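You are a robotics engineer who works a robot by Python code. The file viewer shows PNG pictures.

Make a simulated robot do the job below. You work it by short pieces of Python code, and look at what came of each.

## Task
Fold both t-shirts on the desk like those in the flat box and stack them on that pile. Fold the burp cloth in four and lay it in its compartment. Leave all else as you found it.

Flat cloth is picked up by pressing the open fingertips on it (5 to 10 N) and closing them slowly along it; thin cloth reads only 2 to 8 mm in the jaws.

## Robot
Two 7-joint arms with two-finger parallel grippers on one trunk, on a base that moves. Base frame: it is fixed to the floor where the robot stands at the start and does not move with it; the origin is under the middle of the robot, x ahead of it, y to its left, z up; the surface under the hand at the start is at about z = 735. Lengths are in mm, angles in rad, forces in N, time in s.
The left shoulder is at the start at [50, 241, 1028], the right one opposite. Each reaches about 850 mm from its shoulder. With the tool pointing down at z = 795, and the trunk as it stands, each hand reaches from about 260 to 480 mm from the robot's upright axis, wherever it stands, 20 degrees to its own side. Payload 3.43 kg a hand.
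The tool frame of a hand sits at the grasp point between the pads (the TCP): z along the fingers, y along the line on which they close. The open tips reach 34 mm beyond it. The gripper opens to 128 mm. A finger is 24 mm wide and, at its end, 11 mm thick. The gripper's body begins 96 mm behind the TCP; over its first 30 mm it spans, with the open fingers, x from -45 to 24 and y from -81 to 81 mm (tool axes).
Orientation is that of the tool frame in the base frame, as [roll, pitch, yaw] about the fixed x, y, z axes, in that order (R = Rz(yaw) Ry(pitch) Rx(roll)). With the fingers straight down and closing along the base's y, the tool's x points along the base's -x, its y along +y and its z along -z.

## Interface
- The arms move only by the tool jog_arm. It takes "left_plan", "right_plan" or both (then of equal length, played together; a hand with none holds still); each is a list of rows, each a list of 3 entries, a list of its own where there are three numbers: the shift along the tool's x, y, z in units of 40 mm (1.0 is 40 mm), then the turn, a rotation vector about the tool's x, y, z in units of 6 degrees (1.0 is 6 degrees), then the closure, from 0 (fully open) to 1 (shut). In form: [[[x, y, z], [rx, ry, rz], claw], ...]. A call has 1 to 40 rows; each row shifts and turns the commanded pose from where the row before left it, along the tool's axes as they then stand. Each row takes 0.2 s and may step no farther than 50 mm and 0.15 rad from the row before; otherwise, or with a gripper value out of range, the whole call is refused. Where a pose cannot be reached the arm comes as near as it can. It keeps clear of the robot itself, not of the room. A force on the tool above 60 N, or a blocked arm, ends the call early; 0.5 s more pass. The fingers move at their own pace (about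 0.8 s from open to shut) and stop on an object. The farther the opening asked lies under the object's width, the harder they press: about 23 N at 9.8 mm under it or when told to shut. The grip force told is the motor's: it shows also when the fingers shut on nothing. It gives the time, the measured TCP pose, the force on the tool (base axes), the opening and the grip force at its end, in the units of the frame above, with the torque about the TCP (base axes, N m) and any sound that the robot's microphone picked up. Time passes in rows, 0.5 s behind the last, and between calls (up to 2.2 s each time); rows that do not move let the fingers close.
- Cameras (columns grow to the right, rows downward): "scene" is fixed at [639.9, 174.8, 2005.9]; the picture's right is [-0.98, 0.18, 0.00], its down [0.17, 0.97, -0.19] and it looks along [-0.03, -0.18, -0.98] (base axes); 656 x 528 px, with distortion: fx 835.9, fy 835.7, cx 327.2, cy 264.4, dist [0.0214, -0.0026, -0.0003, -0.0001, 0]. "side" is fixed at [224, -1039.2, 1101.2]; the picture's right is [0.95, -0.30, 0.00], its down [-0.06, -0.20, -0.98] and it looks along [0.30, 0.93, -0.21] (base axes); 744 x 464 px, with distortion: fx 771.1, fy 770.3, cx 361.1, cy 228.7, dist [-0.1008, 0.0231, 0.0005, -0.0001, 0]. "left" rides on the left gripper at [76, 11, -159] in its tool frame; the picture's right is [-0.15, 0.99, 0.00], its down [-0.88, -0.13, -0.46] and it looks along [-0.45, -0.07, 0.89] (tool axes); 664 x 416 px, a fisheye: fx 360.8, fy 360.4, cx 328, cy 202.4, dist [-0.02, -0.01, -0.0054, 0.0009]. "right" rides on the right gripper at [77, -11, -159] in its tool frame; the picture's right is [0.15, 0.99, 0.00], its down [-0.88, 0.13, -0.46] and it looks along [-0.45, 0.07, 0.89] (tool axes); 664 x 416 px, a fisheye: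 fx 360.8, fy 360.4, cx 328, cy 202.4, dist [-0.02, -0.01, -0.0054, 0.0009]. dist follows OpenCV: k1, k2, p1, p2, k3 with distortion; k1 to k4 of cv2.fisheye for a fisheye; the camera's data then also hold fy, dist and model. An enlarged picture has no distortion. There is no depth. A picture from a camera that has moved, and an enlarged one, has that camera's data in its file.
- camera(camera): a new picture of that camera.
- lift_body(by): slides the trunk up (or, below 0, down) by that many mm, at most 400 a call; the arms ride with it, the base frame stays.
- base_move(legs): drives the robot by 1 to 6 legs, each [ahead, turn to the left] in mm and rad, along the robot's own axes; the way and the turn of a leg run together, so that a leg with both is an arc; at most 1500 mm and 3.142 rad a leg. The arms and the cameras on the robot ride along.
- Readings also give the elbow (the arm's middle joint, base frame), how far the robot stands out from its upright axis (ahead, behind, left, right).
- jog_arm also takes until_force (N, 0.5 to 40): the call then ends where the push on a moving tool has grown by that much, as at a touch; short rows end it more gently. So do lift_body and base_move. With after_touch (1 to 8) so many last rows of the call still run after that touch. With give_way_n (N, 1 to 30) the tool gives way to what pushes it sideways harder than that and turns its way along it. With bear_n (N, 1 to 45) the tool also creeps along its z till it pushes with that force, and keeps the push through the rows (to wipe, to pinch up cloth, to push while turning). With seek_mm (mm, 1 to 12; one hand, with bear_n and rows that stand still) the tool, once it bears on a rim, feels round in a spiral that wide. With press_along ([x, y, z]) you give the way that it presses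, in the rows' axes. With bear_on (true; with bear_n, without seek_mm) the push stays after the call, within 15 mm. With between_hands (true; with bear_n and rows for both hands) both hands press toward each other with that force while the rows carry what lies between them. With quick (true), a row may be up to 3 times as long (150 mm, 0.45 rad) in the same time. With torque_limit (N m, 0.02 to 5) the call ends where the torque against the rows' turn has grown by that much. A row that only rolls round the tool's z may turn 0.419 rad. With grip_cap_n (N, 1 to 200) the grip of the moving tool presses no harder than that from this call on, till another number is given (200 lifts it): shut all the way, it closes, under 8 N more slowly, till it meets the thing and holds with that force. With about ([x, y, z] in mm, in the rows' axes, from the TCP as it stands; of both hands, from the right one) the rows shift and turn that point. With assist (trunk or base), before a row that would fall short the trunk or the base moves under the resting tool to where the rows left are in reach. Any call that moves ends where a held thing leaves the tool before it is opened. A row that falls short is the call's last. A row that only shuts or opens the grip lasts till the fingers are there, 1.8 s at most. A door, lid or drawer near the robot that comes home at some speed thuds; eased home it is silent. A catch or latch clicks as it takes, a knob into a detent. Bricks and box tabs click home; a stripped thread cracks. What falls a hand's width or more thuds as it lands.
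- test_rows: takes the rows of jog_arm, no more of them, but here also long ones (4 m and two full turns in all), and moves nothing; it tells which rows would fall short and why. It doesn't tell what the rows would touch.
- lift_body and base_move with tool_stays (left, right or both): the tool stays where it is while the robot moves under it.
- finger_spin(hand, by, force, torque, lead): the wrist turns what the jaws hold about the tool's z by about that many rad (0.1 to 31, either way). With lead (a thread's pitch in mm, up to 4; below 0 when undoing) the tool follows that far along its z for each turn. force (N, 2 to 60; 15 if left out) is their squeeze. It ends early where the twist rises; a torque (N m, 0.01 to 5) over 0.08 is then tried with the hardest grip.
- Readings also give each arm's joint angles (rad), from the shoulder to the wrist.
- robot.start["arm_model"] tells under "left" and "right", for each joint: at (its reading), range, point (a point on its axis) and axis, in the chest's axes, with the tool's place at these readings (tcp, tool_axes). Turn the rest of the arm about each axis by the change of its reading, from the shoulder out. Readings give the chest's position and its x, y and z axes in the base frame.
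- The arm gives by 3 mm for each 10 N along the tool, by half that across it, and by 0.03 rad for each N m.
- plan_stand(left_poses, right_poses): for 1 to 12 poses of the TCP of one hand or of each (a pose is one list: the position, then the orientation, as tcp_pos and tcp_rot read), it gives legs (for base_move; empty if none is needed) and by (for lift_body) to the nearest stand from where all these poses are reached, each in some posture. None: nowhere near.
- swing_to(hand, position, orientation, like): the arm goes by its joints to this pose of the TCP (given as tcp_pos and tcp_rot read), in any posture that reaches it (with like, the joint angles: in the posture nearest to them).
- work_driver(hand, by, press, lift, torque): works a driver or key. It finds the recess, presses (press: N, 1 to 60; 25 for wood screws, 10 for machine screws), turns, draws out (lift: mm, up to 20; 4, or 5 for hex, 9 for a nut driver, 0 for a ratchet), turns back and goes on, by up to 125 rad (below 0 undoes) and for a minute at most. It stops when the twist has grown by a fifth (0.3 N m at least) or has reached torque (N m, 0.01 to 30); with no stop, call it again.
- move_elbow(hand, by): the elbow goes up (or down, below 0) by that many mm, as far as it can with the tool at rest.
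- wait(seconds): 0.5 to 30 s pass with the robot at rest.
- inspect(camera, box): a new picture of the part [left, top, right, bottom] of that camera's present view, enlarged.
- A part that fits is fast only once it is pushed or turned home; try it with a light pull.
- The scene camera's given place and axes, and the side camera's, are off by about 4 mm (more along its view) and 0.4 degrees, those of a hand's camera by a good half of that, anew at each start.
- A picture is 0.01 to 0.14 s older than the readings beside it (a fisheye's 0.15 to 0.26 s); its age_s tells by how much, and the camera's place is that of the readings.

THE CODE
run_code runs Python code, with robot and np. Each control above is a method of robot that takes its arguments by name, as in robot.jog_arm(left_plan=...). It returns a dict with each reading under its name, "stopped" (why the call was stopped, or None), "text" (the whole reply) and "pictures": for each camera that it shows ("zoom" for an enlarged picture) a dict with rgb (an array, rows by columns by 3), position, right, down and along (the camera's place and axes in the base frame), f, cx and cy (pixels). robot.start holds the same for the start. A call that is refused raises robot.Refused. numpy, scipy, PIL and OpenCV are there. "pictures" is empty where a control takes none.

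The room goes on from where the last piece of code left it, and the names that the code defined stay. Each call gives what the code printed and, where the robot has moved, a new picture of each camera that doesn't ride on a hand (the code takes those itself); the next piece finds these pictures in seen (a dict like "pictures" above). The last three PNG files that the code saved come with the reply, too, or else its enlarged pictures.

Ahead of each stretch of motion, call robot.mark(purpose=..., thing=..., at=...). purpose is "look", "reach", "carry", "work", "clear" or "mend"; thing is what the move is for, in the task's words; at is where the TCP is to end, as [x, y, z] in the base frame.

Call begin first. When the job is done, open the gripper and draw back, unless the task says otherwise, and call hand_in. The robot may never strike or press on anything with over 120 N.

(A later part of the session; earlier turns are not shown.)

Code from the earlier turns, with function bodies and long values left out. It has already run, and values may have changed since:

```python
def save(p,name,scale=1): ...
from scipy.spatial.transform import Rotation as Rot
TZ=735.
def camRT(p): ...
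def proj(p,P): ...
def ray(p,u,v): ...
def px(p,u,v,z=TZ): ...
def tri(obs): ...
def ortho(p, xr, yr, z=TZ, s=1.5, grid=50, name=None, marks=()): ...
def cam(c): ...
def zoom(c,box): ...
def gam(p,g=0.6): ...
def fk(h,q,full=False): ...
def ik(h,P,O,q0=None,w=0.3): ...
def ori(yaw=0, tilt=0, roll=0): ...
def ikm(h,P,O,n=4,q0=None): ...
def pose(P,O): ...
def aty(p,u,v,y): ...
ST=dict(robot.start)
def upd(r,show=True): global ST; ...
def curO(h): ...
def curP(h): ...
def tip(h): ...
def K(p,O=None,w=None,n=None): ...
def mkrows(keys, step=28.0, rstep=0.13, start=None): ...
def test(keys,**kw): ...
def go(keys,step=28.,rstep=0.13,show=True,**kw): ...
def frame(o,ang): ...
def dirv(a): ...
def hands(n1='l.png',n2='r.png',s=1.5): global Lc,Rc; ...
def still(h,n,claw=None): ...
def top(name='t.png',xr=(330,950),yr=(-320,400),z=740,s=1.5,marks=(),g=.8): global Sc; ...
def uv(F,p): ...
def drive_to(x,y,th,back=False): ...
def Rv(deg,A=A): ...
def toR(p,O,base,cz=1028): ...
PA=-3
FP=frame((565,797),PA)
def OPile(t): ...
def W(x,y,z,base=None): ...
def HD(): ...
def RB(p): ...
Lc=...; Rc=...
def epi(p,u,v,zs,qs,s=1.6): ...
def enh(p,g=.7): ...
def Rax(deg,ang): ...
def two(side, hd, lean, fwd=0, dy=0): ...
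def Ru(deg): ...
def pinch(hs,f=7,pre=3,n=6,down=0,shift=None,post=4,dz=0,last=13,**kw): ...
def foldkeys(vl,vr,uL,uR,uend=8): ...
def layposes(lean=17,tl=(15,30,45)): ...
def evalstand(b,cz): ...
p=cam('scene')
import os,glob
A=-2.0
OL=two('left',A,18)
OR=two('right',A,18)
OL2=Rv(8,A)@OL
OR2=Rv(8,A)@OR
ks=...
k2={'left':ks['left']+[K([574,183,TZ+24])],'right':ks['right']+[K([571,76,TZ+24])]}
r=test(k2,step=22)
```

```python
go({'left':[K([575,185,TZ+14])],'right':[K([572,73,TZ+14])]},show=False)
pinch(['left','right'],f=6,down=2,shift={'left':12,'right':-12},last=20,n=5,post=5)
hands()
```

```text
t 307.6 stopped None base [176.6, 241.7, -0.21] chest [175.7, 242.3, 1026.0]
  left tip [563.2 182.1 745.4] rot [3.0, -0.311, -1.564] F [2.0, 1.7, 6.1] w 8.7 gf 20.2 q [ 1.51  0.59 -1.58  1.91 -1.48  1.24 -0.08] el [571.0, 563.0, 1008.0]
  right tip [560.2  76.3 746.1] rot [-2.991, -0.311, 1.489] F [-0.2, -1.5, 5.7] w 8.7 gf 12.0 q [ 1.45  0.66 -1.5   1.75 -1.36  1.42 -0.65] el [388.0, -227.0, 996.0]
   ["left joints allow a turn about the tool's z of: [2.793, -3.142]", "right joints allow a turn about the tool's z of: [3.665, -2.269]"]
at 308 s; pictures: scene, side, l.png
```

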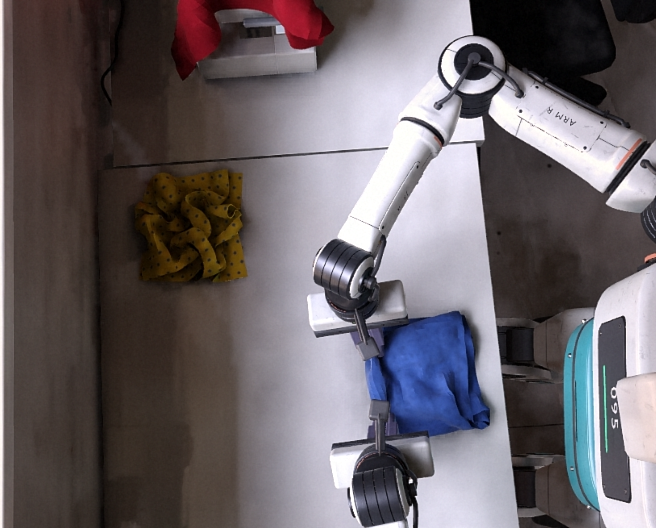

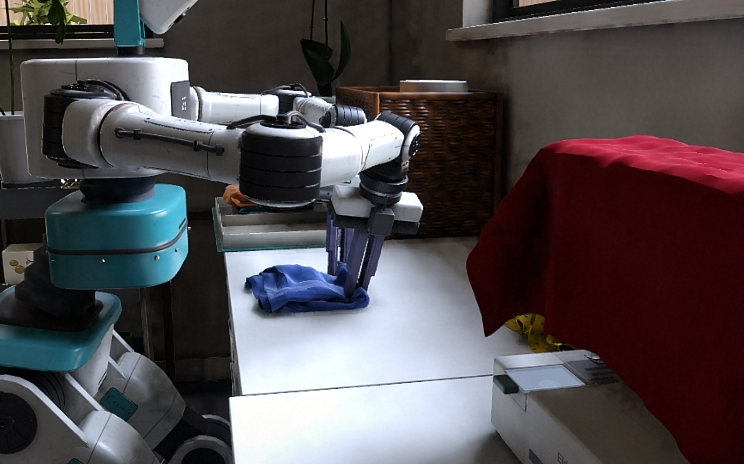

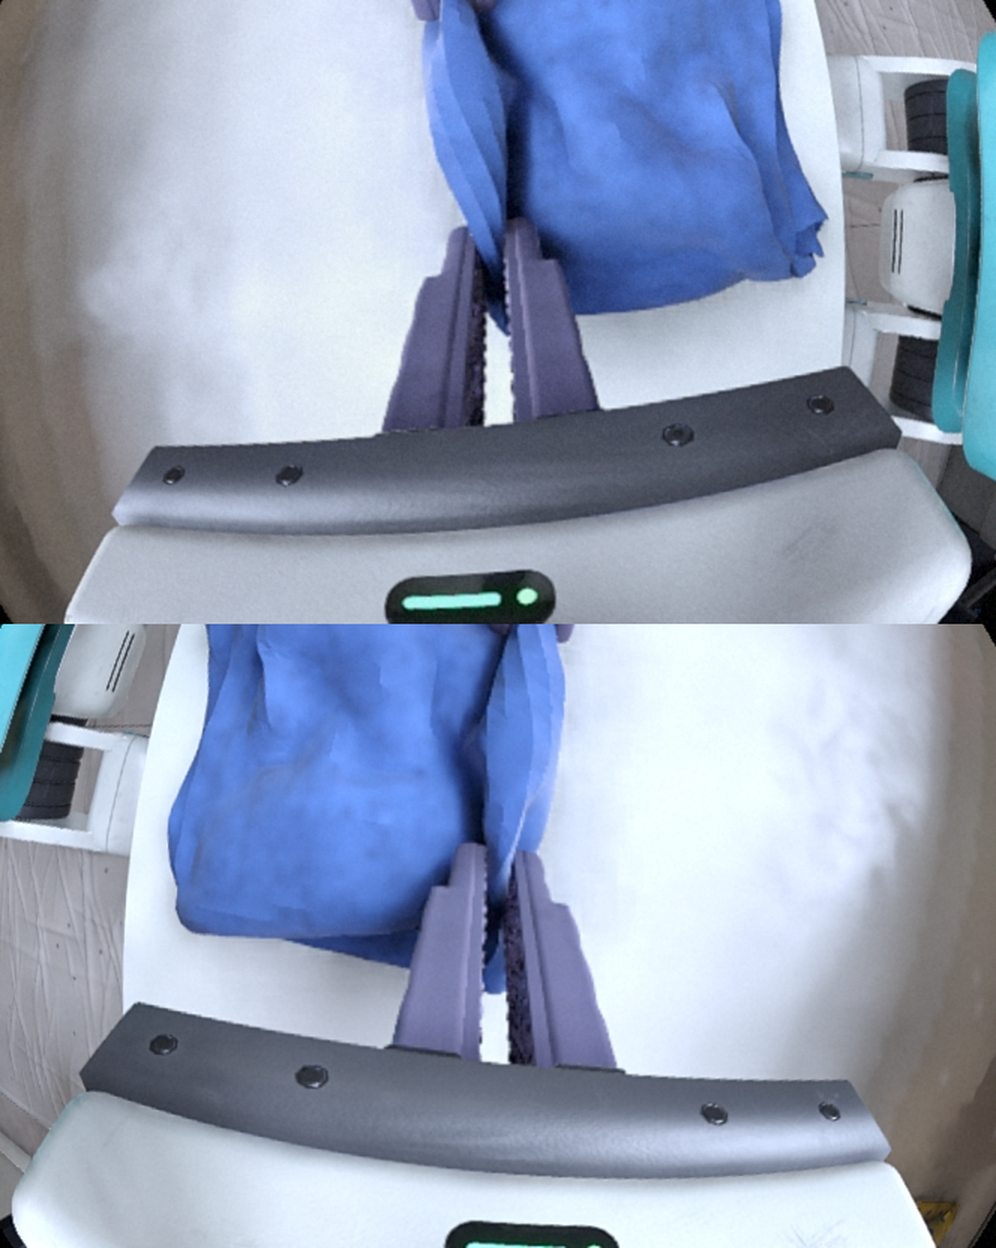

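```python
ks={'left':[],'right':[]}
for x,z,s,t in [(556,50,1,6),(535,120,2,3),(510,185,3,0),(505,215,3,0)]:
    ks['left'].append(K([x+2,182+s,TZ+z],Rv(t,A)@OL)); ks['right'].append(K([x-2,76-s,TZ+z],Rv(t,A)@OR))
r=test(ks,step=22)
if 'every row' in r['text']:
    robot.mark(purpose='carry',thing='blue t-shirt to the pile',at=[507,195,1110])
    go(ks,step=22,show=False)
    upd(robot.lift_body(by=130))
    hands(); z=zoom('side',[180,30,480,330]); save(z,'z.png',1)
```

```text
12 rows: every row is in reach
t 312.8 stopped None base [176.6, 241.7, -0.21] chest [176.3, 242.1, 1156.4]
  left tip [ 506.2  184.9 1075.9] rot [3.138, -0.314, -1.609] F [0.6, -0.7, -1.5] w 8.1 gf 18.1 q [ 1.91  0.55 -1.31  2.04 -1.16  1.51  0.19] el [559.0, 554.0, 1252.0]
  right tip [ 501.6   73.  1076.2] rot [3.138, -0.314, 1.532] F [-1.4, 0.3, 0.4] w 8.1 gf 10.6 q [ 1.81  0.77 -1.25  1.98 -1.07  1.65 -0.4 ] el [355.0, -249.0, 1219.0]
at 313 s; pictures: scene, side, l.png, z.png
```

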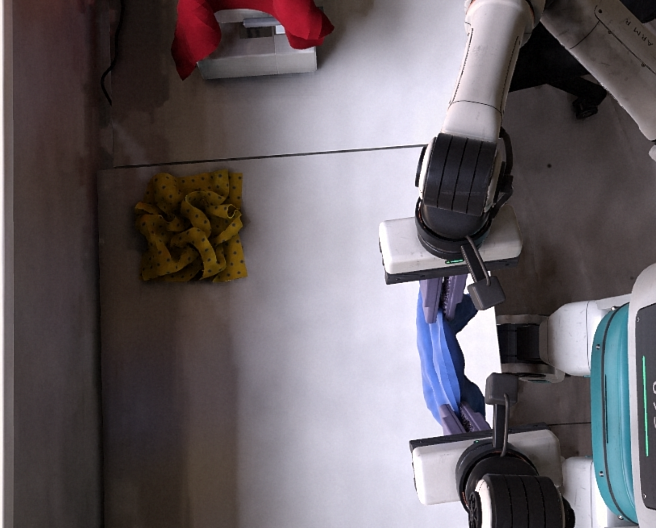

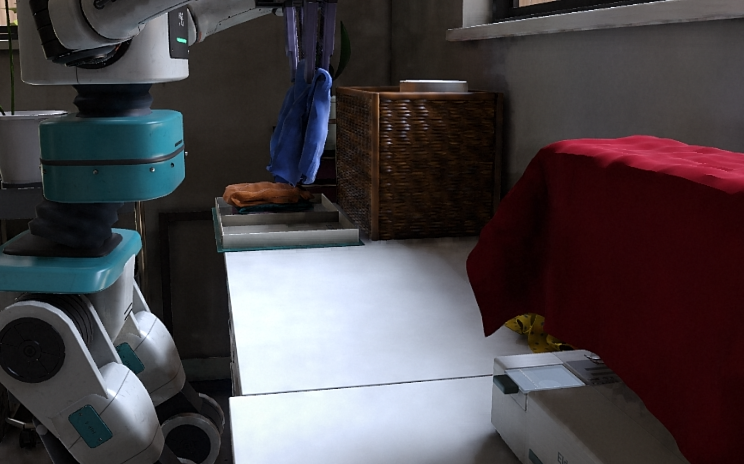

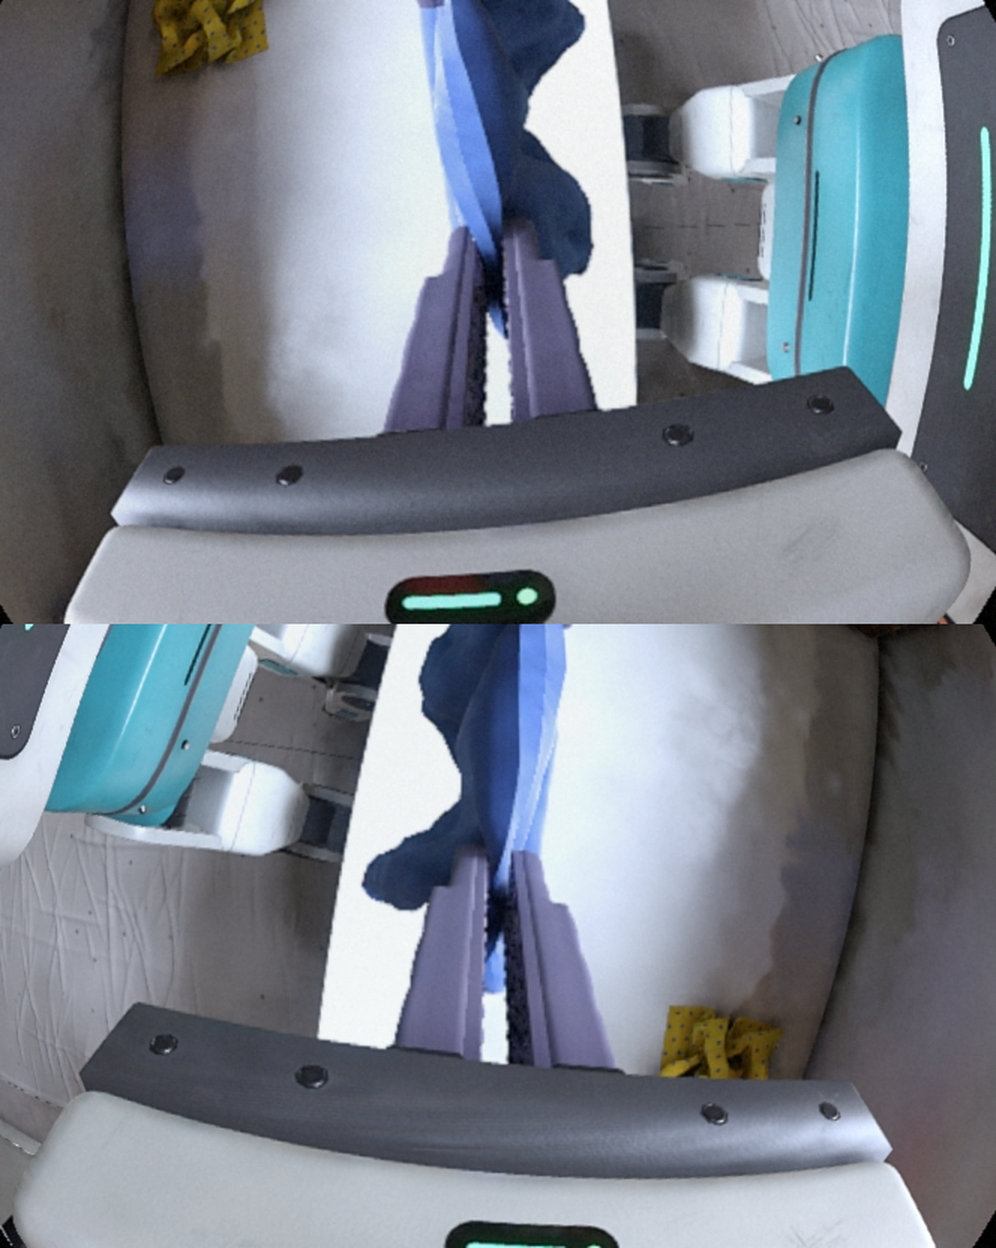

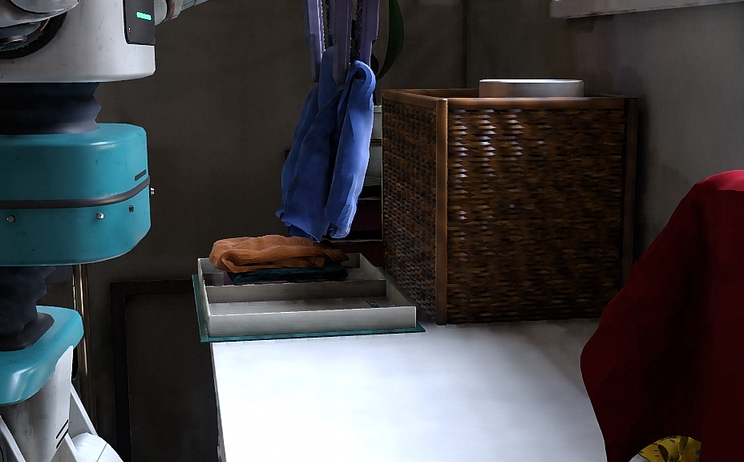

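```python
r=upd(robot.base_move(legs=[[0,float(np.radians(103))],[255,0],[0,float(np.radians(-59))]]))
hands()
```

```text
t 322.3 stopped None base [177.5, 495.6, 0.542] chest [173.8, 496.7, 1156.4]
  left tip [ 453.5  681.5 1076.3] rot [3.136, -0.312, -0.85] F [0.5, 0.2, -1.6] w 7.8 gf 18.0 q [ 1.91  0.54 -1.31  2.03 -1.16  1.51  0.19] el [239.0, 985.0, 1252.0]
  right tip [ 526.2  597.1 1077. ] rot [3.138, -0.314, 2.288] F [-0.3, -0.8, -0.2] w 7.4 gf 9.5 q [ 1.81  0.76 -1.25  1.98 -1.07  1.65 -0.4 ] el [641.0, 262.0, 1219.0]
at 322 s; pictures: scene, side, l.png
```

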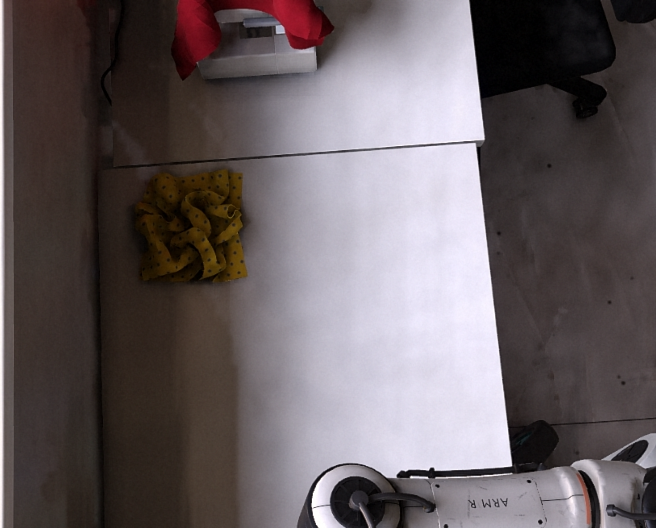

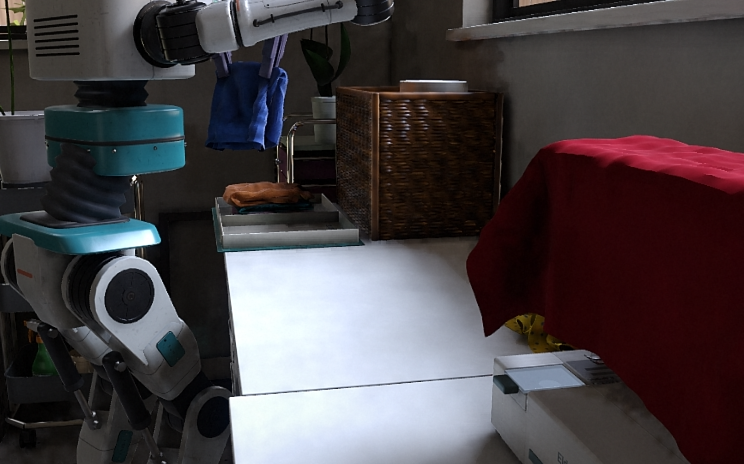

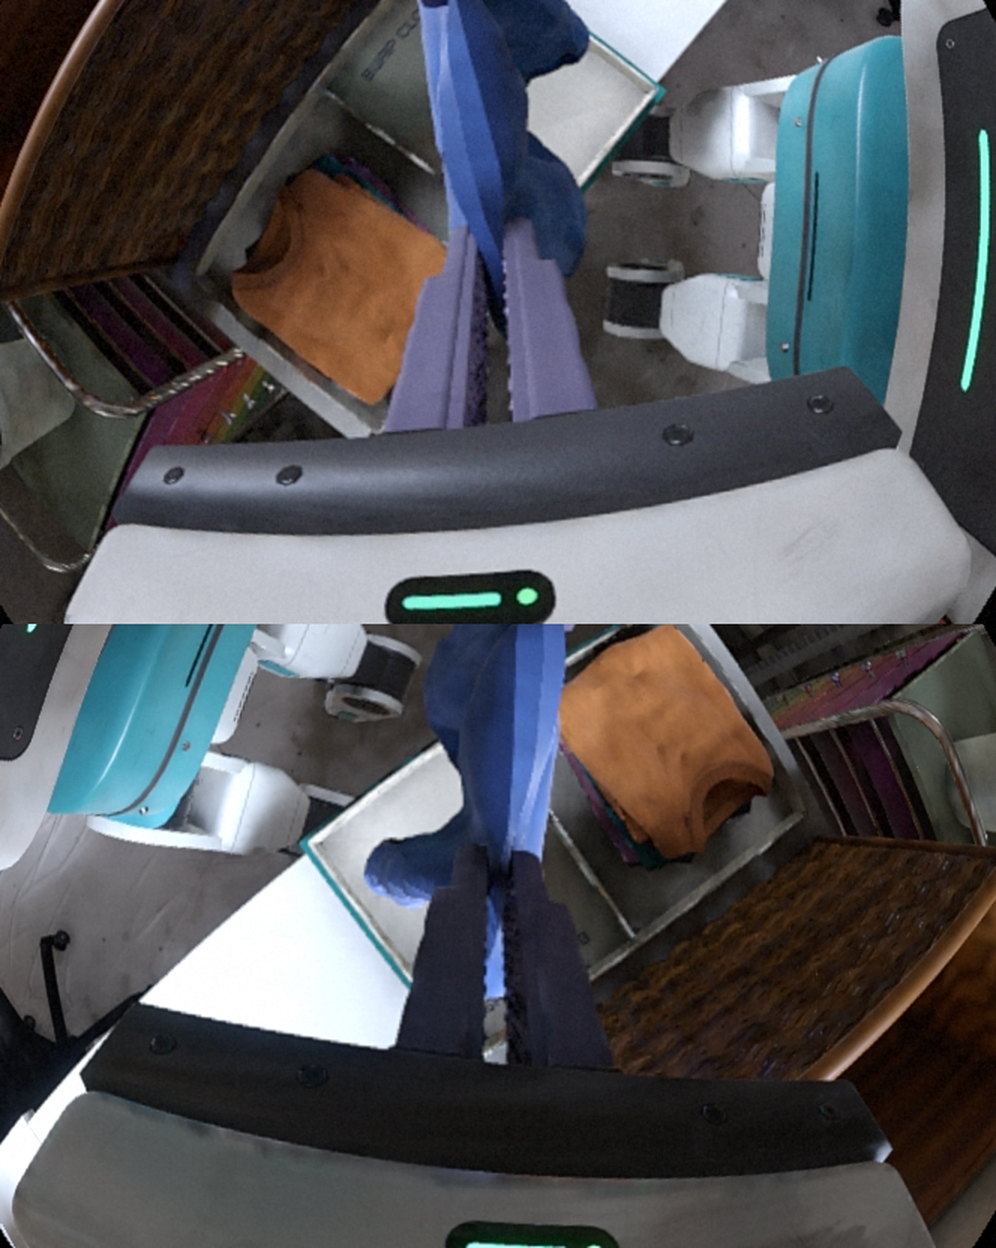

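```python
def T2(a,b):
    return tri([(Lc,a[0]/1.5,a[1]/1.5),(Rc,b[0]/1.5,(b[1]-624)/1.5)])
for nm,a,b in [('neckL',(232,275),(773,775)),('neckR',(280,190),(697,857)),('shoulderR',(311,168),(668,859)),('divider far',(327,93),(634,937)),('box corner near right',(663,92),(303,847)),('box far left',(196,275),(805,815))]:
    print(nm,T2(a,b))
ortho(gam(Lc,.7),(380,780),(430,950),815,1.6,50,'a.png')
ortho(gam(Rc,.7),(380,780),(430,950),815,1.6,50,'b.png')
z=zoom('side',[170,30,370,230]); save(gam(z,.6),'z.png',1.3)
```

```text
neckL (array([625.20131407, 829.18021491, 884.87970122]), [np.float64(3.2994554482394913), np.float64(3.299455448239567)])
neckR (array([677.17378859, 772.6139022 , 748.19078288]), [np.float64(1.0174609033984874), np.float64(1.017460903398501)])
shoulderR (array([641.16427444, 729.66042171, 798.75289257]), [np.float64(3.3024508547356635), np.float64(3.302450854735418)])
divider far (array([690.86205155, 661.46587595, 752.39107116]), [np.float64(5.42089692100117), np.float64(5.420896921001186)])
box corner near right (array([396.09356671, 463.97819151, 727.56940268]), [np.float64(1.7197812500004674), np.float64(1.7197812500005414)])
box far left (array([720.56670053, 906.42399428, 762.88690576]), [np.float64(5.079136506373154), np.float64(5.0791365063728335)])
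at 323 s; pictures: a.png, b.png, z.png
```

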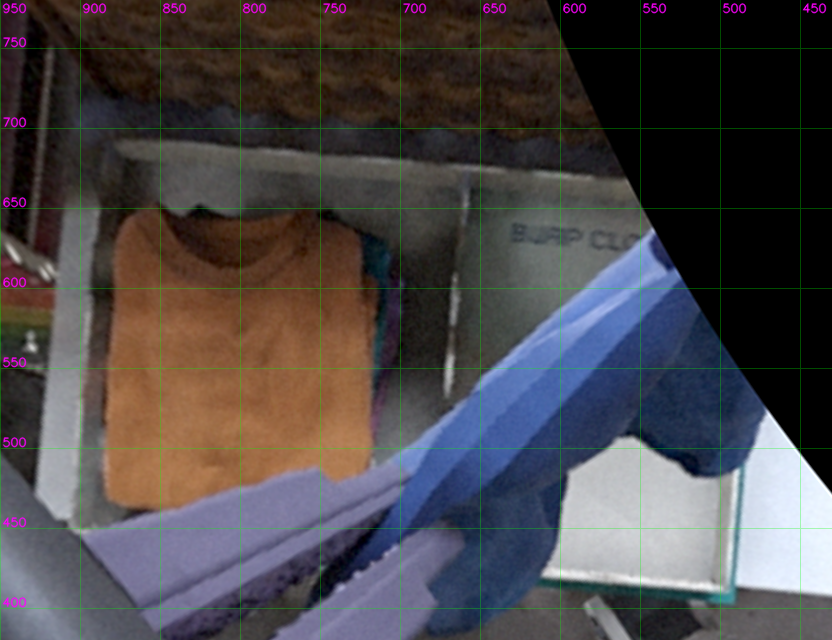

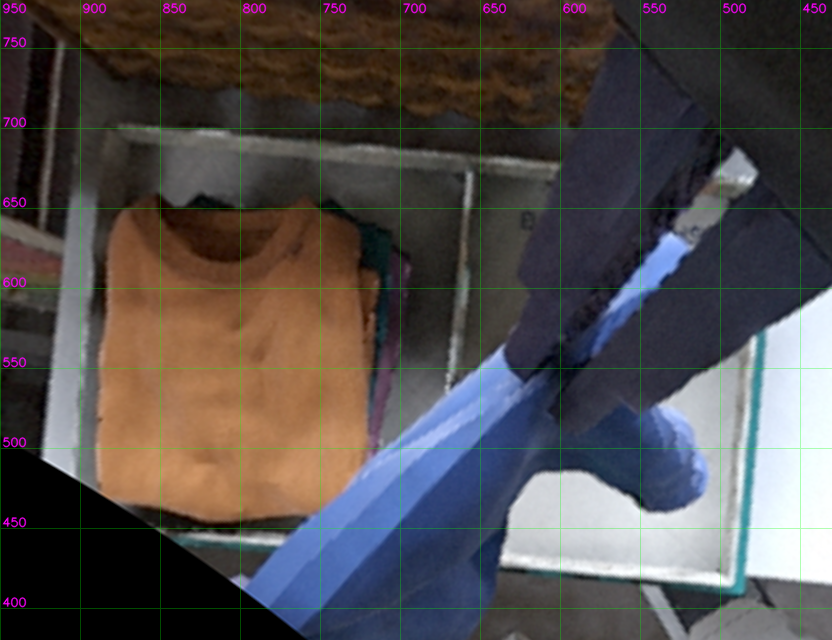

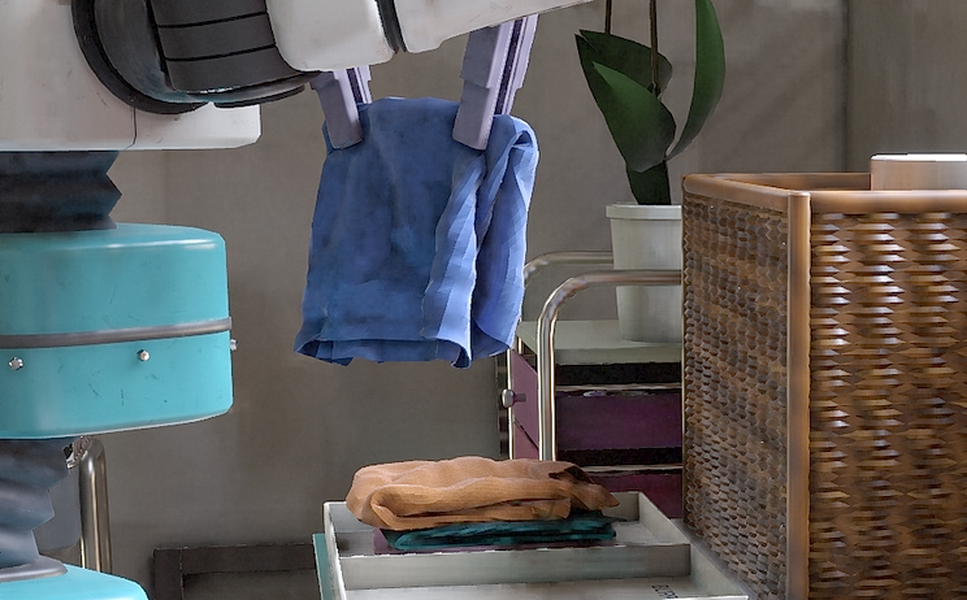

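```python
PZ=80
def pair(uc,vc,z,ang=PA,t=0,lean=18,half=56,w=None,n=None):
    c=FP(uc,vc,z); s=dirv(ang+90)*half
    return K(c+s,two('left',ang,lean,fwd=t),w,n),K(c-s,two('right',ang,lean,fwd=t),w,n)
def mk(L): return {'left':[a for a,b in L],'right':[b for a,b in L]}
print(uv(FP,(tip('left')+tip('right'))/2), np.linalg.norm(tip('left')-tip('right')))
L1=[pair(5,-70,325,ang=18,t=4),pair(80,0,285,t=10),pair(103,5,PZ+178,t=12)]
L2=[pair(101,5,PZ+148,t=14),pair(82,5,PZ+130,t=19),pair(50,5,PZ+112,t=26),pair(10,5,PZ+84,t=34),pair(-28,5,PZ+54,t=42),pair(-52,5,PZ+33,t=48),pair(-60,5,PZ+27,t=50)]
L3=[pair(-62,5,PZ+27,t=50,w=28,n=3),pair(-110,5,PZ+30,t=50),pair(-150,5,PZ+70,t=45)]
r=test(mk(L1+L2+L3),step=32)
```

```text
[ -66.8 -161.4] 111.38936367703427
28 rows: right hand would fall short: row 26, 28 (row 26: the arm would meet the robot's body; short by 28.0 mm and 0.0 rad; no clear posture reaches the last pose from here; it does with the base -300.0 mm ahead and 0.0 to the left; it does with the tool turned by [-0.052, 0.244, 0.052] rad about the base axes; with assist the robot looks for a place from which the rows are in reach)
at 323 s; pictures: scene, side
```

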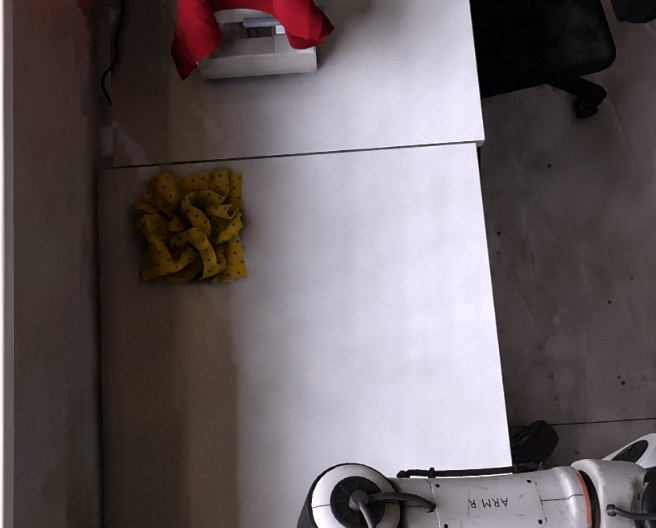

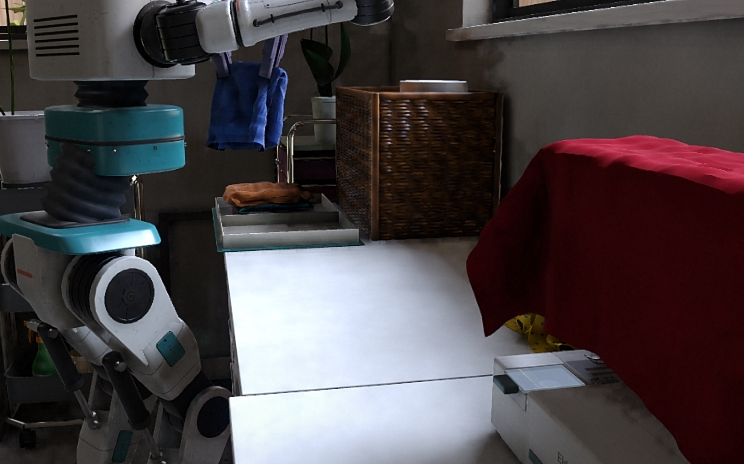

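```python
L2=[pair(101,5,PZ+148,t=14),pair(82,5,PZ+130,t=19),pair(50,5,PZ+112,t=26),pair(10,5,PZ+84,t=33),pair(-28,5,PZ+54,t=39),pair(-52,5,PZ+33,t=43),pair(-60,5,PZ+27,t=44)]
L3=[pair(-62,5,PZ+27,t=44,w=28,n=3),pair(-88,5,PZ+28,t=38),pair(-115,5,PZ+34,t=28),pair(-120,5,PZ+90,t=20,half=75)]
r=test(mk(L1+L2+L3),step=32)
if 'every row' in r['text']:
    robot.mark(purpose='carry',thing='blue t-shirt onto the pile',at=list(map(float,FP(-80,61,PZ+50))))
    go(mk(L1),step=22)
    hands(); z=zoom('side',[190,50,390,250]); save(gam(z,.6),'z.png',1.3)
```

```text
29 rows: every row is in reach
t 326.9 stopped None base [177.6, 495.6, 0.542] chest [173.7, 496.7, 1156.2]
  left tip [671.1 852.8 992.9] rot [-2.92, -0.304, -1.688] F [0.6, -0.2, -1.9] w 7.6 gf 17.8 q [ 1.64  0.22 -1.34  0.82 -1.38  1.58 -1.58] el [328.0, 930.0, 1180.0]
  right tip [665.  741.1 991.9] rot [2.923, -0.304, 1.585] F [-1.6, 0.8, -1.3] w 7.1 gf 8.6 q [ 1.78  0.44 -1.56  1.64 -1.65  1.4   0.21] el [642.0, 364.0, 1215.0]
   ["left joints allow a turn about the tool's z of: [1.396, -4.538]", "right joints allow a turn about the tool's z of: [2.793, -3.142]"]
at 328 s; pictures: scene, side, l.png, z.png
```

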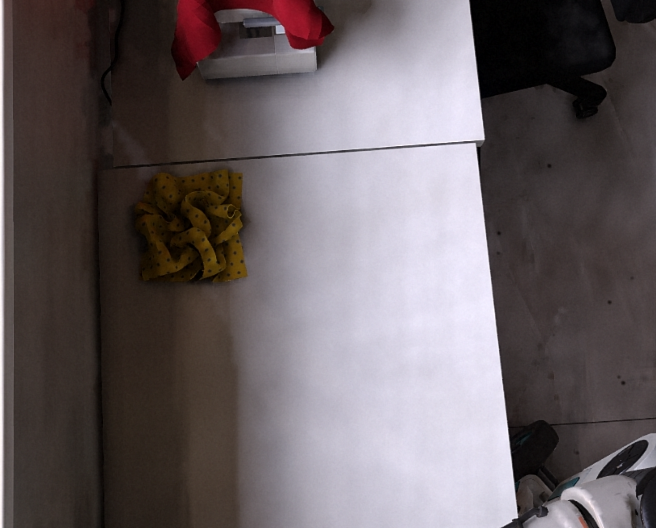

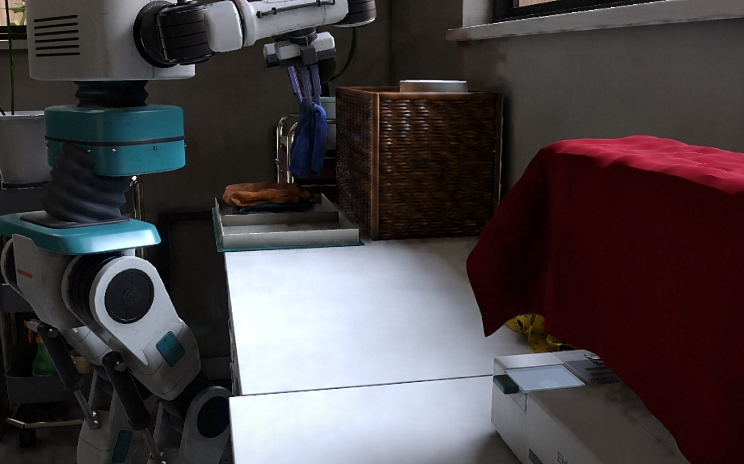

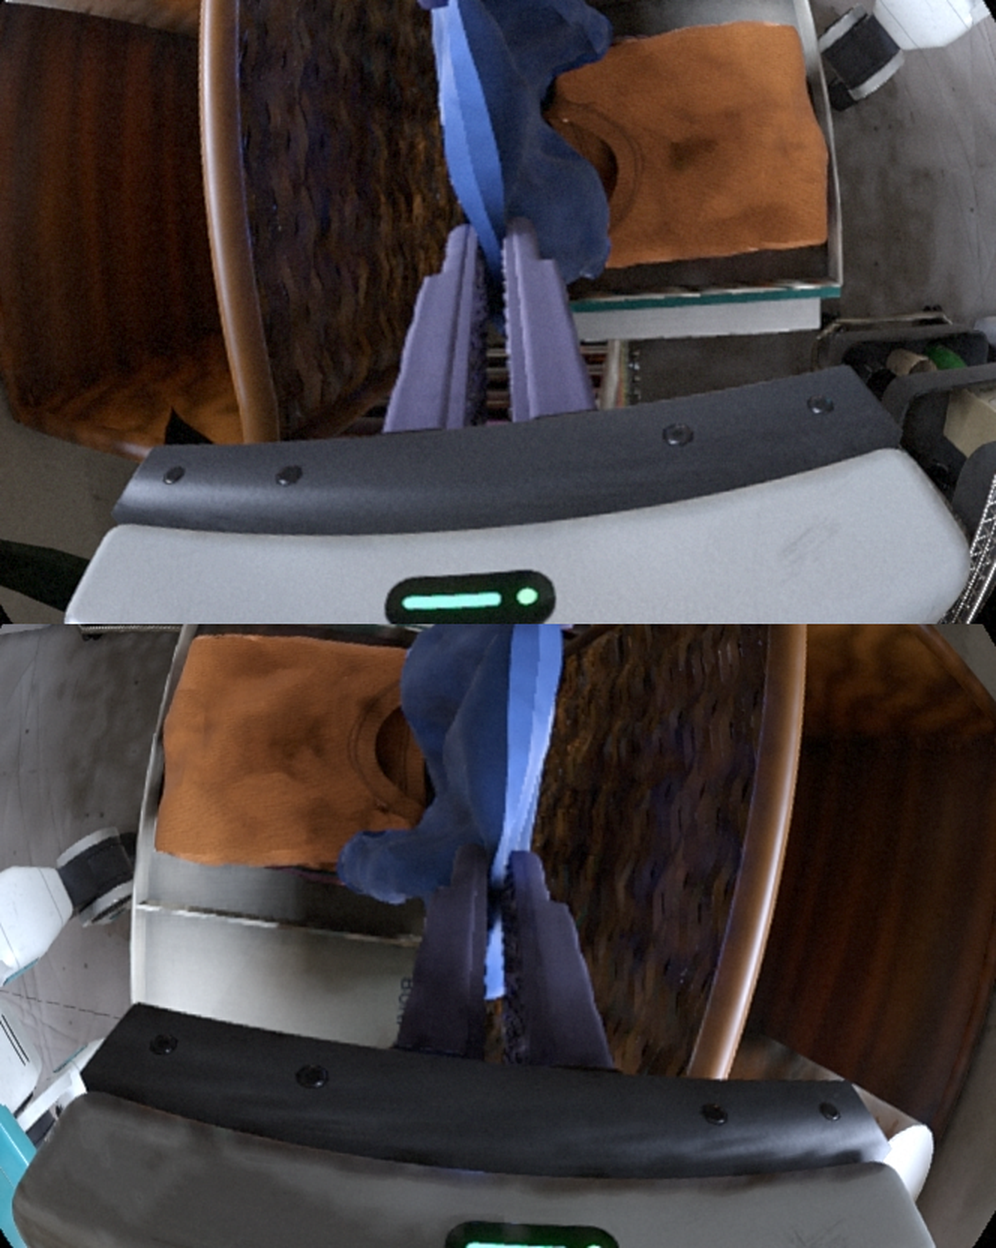

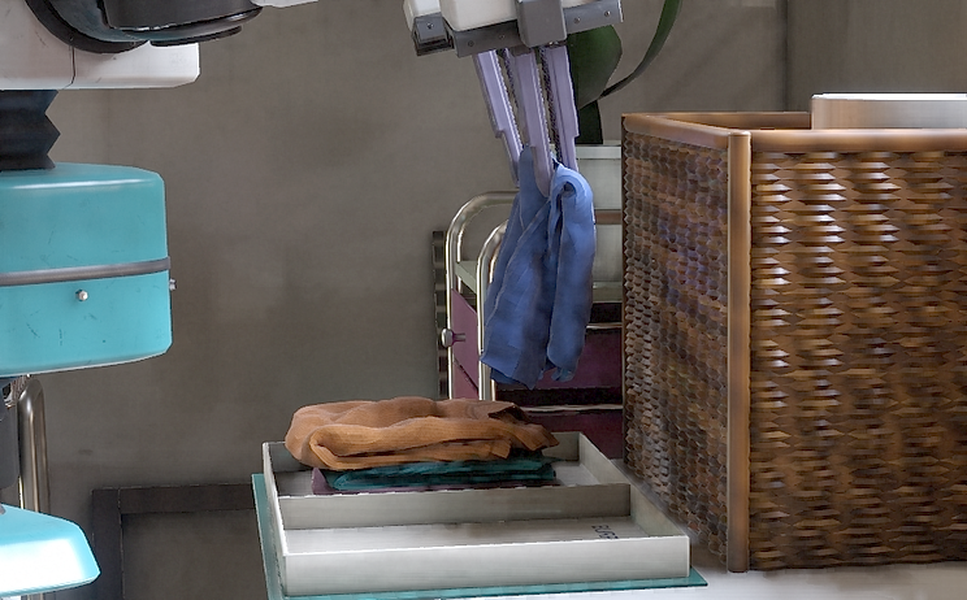

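```python
L2=[pair(122,6,PZ+160,t=15),pair(116,6,PZ+143,t=17),pair(97,6,PZ+131,t=20),pair(68,6,PZ+118,t=24),pair(35,6,PZ+100,t=29),pair(0,6,PZ+77,t=34),pair(-30,6,PZ+52,t=39),pair(-50,6,PZ+35,t=43)]
r=test(mk(L2),step=18)
if 'every row' in r['text']:
    go(mk(L2),step=18)
    hands(); z=zoom('side',[190,100,370,250]); save(gam(z,.6),'z.png',1.3)
```

```text
19 rows: every row is in reach
t 332.4 stopped None base [177.6, 495.6, 0.542] chest [174.0, 496.5, 1157.4]
  left tip [517.9 861.3 850.7] rot [-2.37, -0.232, -1.841] F [1.1, -1.0, -2.6] w 7.6 gf 17.8 q [ 1.05  1.14 -1.36  2.01 -1.66  0.64 -1.54] el [61.0, 1030.0, 1089.0]
  right tip [512.4 750.  851. ] rot [2.365, -0.234, 1.742] F [-2.0, -0.8, -2.8] w 6.9 gf 8.1 q [ 1.58 -0.14 -1.98  1.94 -2.32  1.73  1.08] el [569.0, 527.0, 1153.0]
   ["left joints allow a turn about the tool's z of: [1.396, -4.538]", "right joints allow a turn about the tool's z of: [2.269, -1.396]"]
at 333 s; pictures: scene, side, l.png, z.png
```

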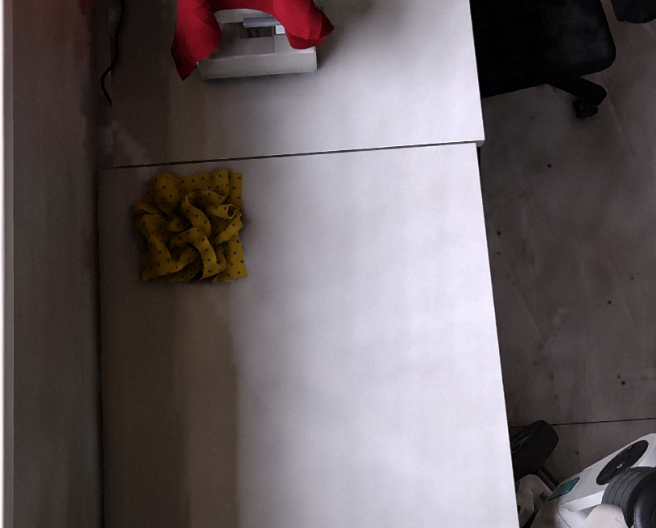

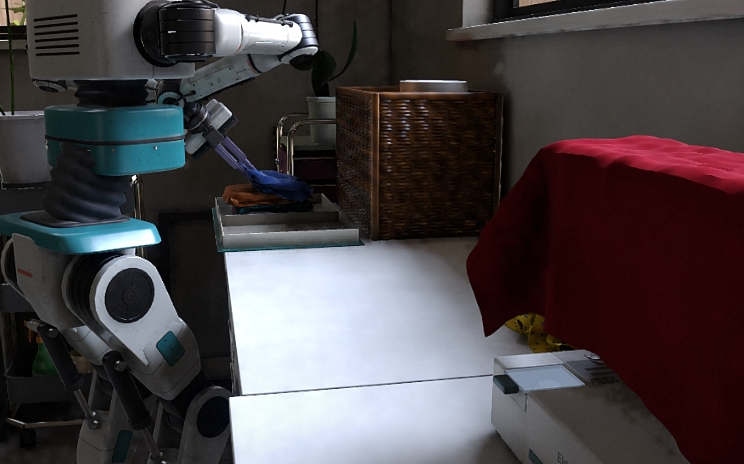

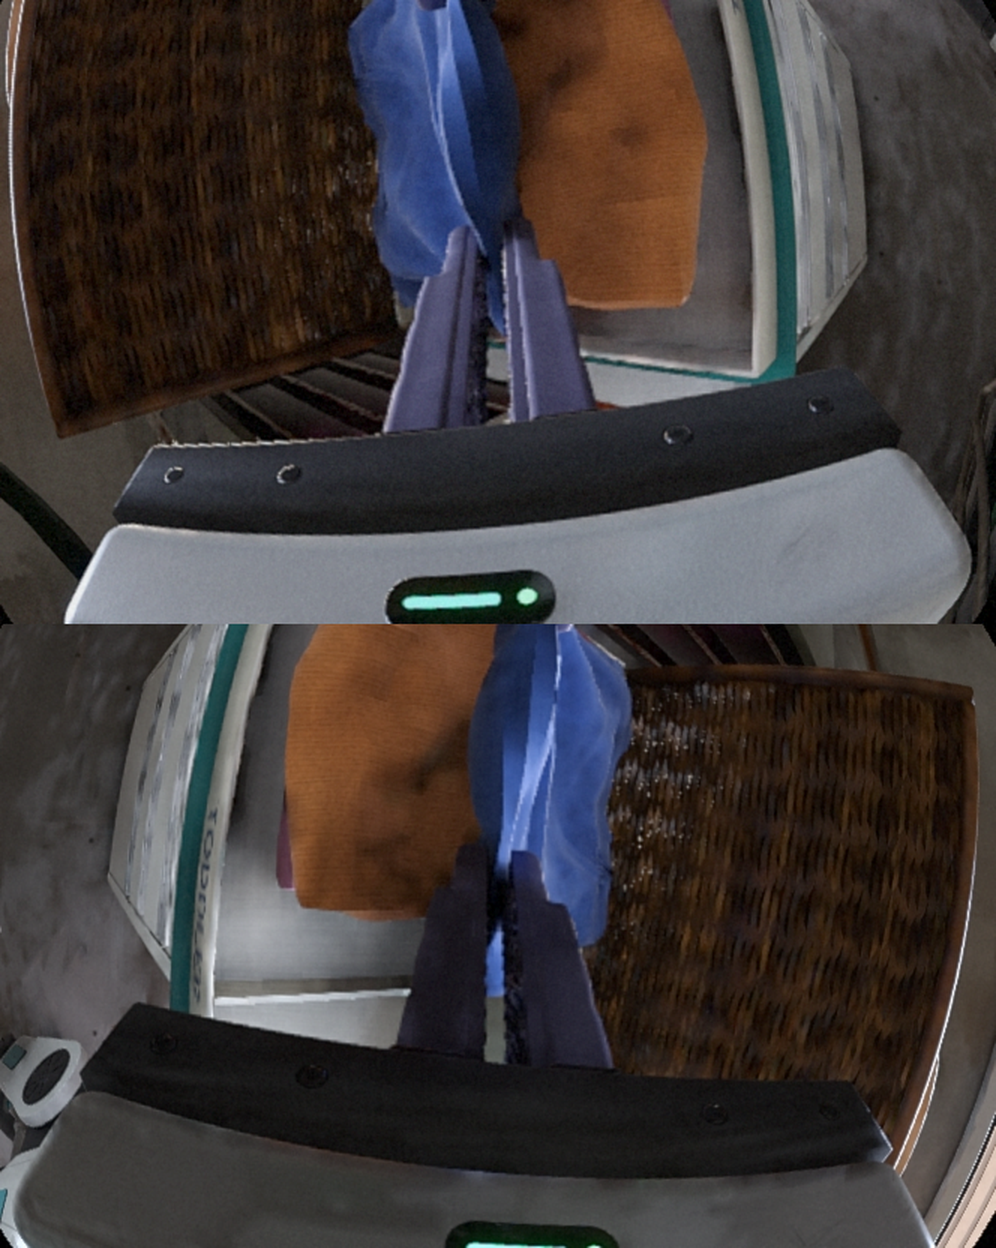

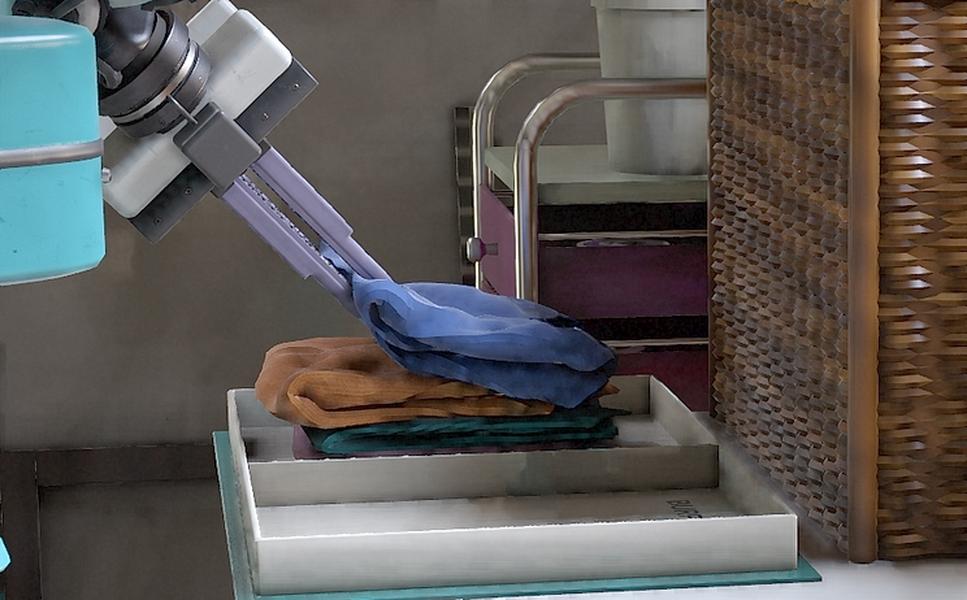

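```python
L3=[pair(-66,6,PZ+26,t=43),pair(-68,6,PZ+26,t=43,w=28,n=3),pair(-92,6,PZ+28,t=37),pair(-118,6,PZ+34,t=27),pair(-120,6,PZ+100,t=15,half=75),pair(-70,6,PZ+140,t=8,half=85)]
r=test(mk(L3),step=16)
if 'every row' in r['text']:
    go(mk(L3[:1]),step=16,show=False)
    robot.mark(purpose='clear',thing='blue t-shirt',at=list(map(float,FP(-70,95,PZ+170))))
    go(mk(L3[1:]),step=16)
    hands(); z=zoom('side',[190,100,370,250]); save(gam(z,.6),'z.png',1.3)
    ortho(gam(Lc,.7),(400,740),(640,950),840,2.2,50,'a.png')
```

```text
19 rows: every row is in reach
t 337.4 stopped None base [177.5, 495.6, 0.542] chest [173.5, 496.7, 1156.0]
  left tip [498.6 891.9 955.4] rot [-2.991, -0.312, -1.672] F [-0.3, -0.6, -0.9] w 28.1 gf 0.0 q [ 1.5   0.81 -1.31  1.6  -1.32  1.59 -1.38] el [177.0, 1027.0, 1146.0]
  right tip [491.7 722.7 955.1] rot [2.997, -0.314, 1.565] F [-0.9, 0.1, -2.1] w 28.1 gf 0.0 q [ 1.59  0.3  -1.41  2.07 -1.79  1.58  0.74] el [638.0, 408.0, 1165.0]
   ["left joints allow a turn about the tool's z of: [1.571, -4.363]", "right joints allow a turn about the tool's z of: [2.443, -3.665]"]
at 337 s; pictures: scene, side, l.png, z.png, a.png
```

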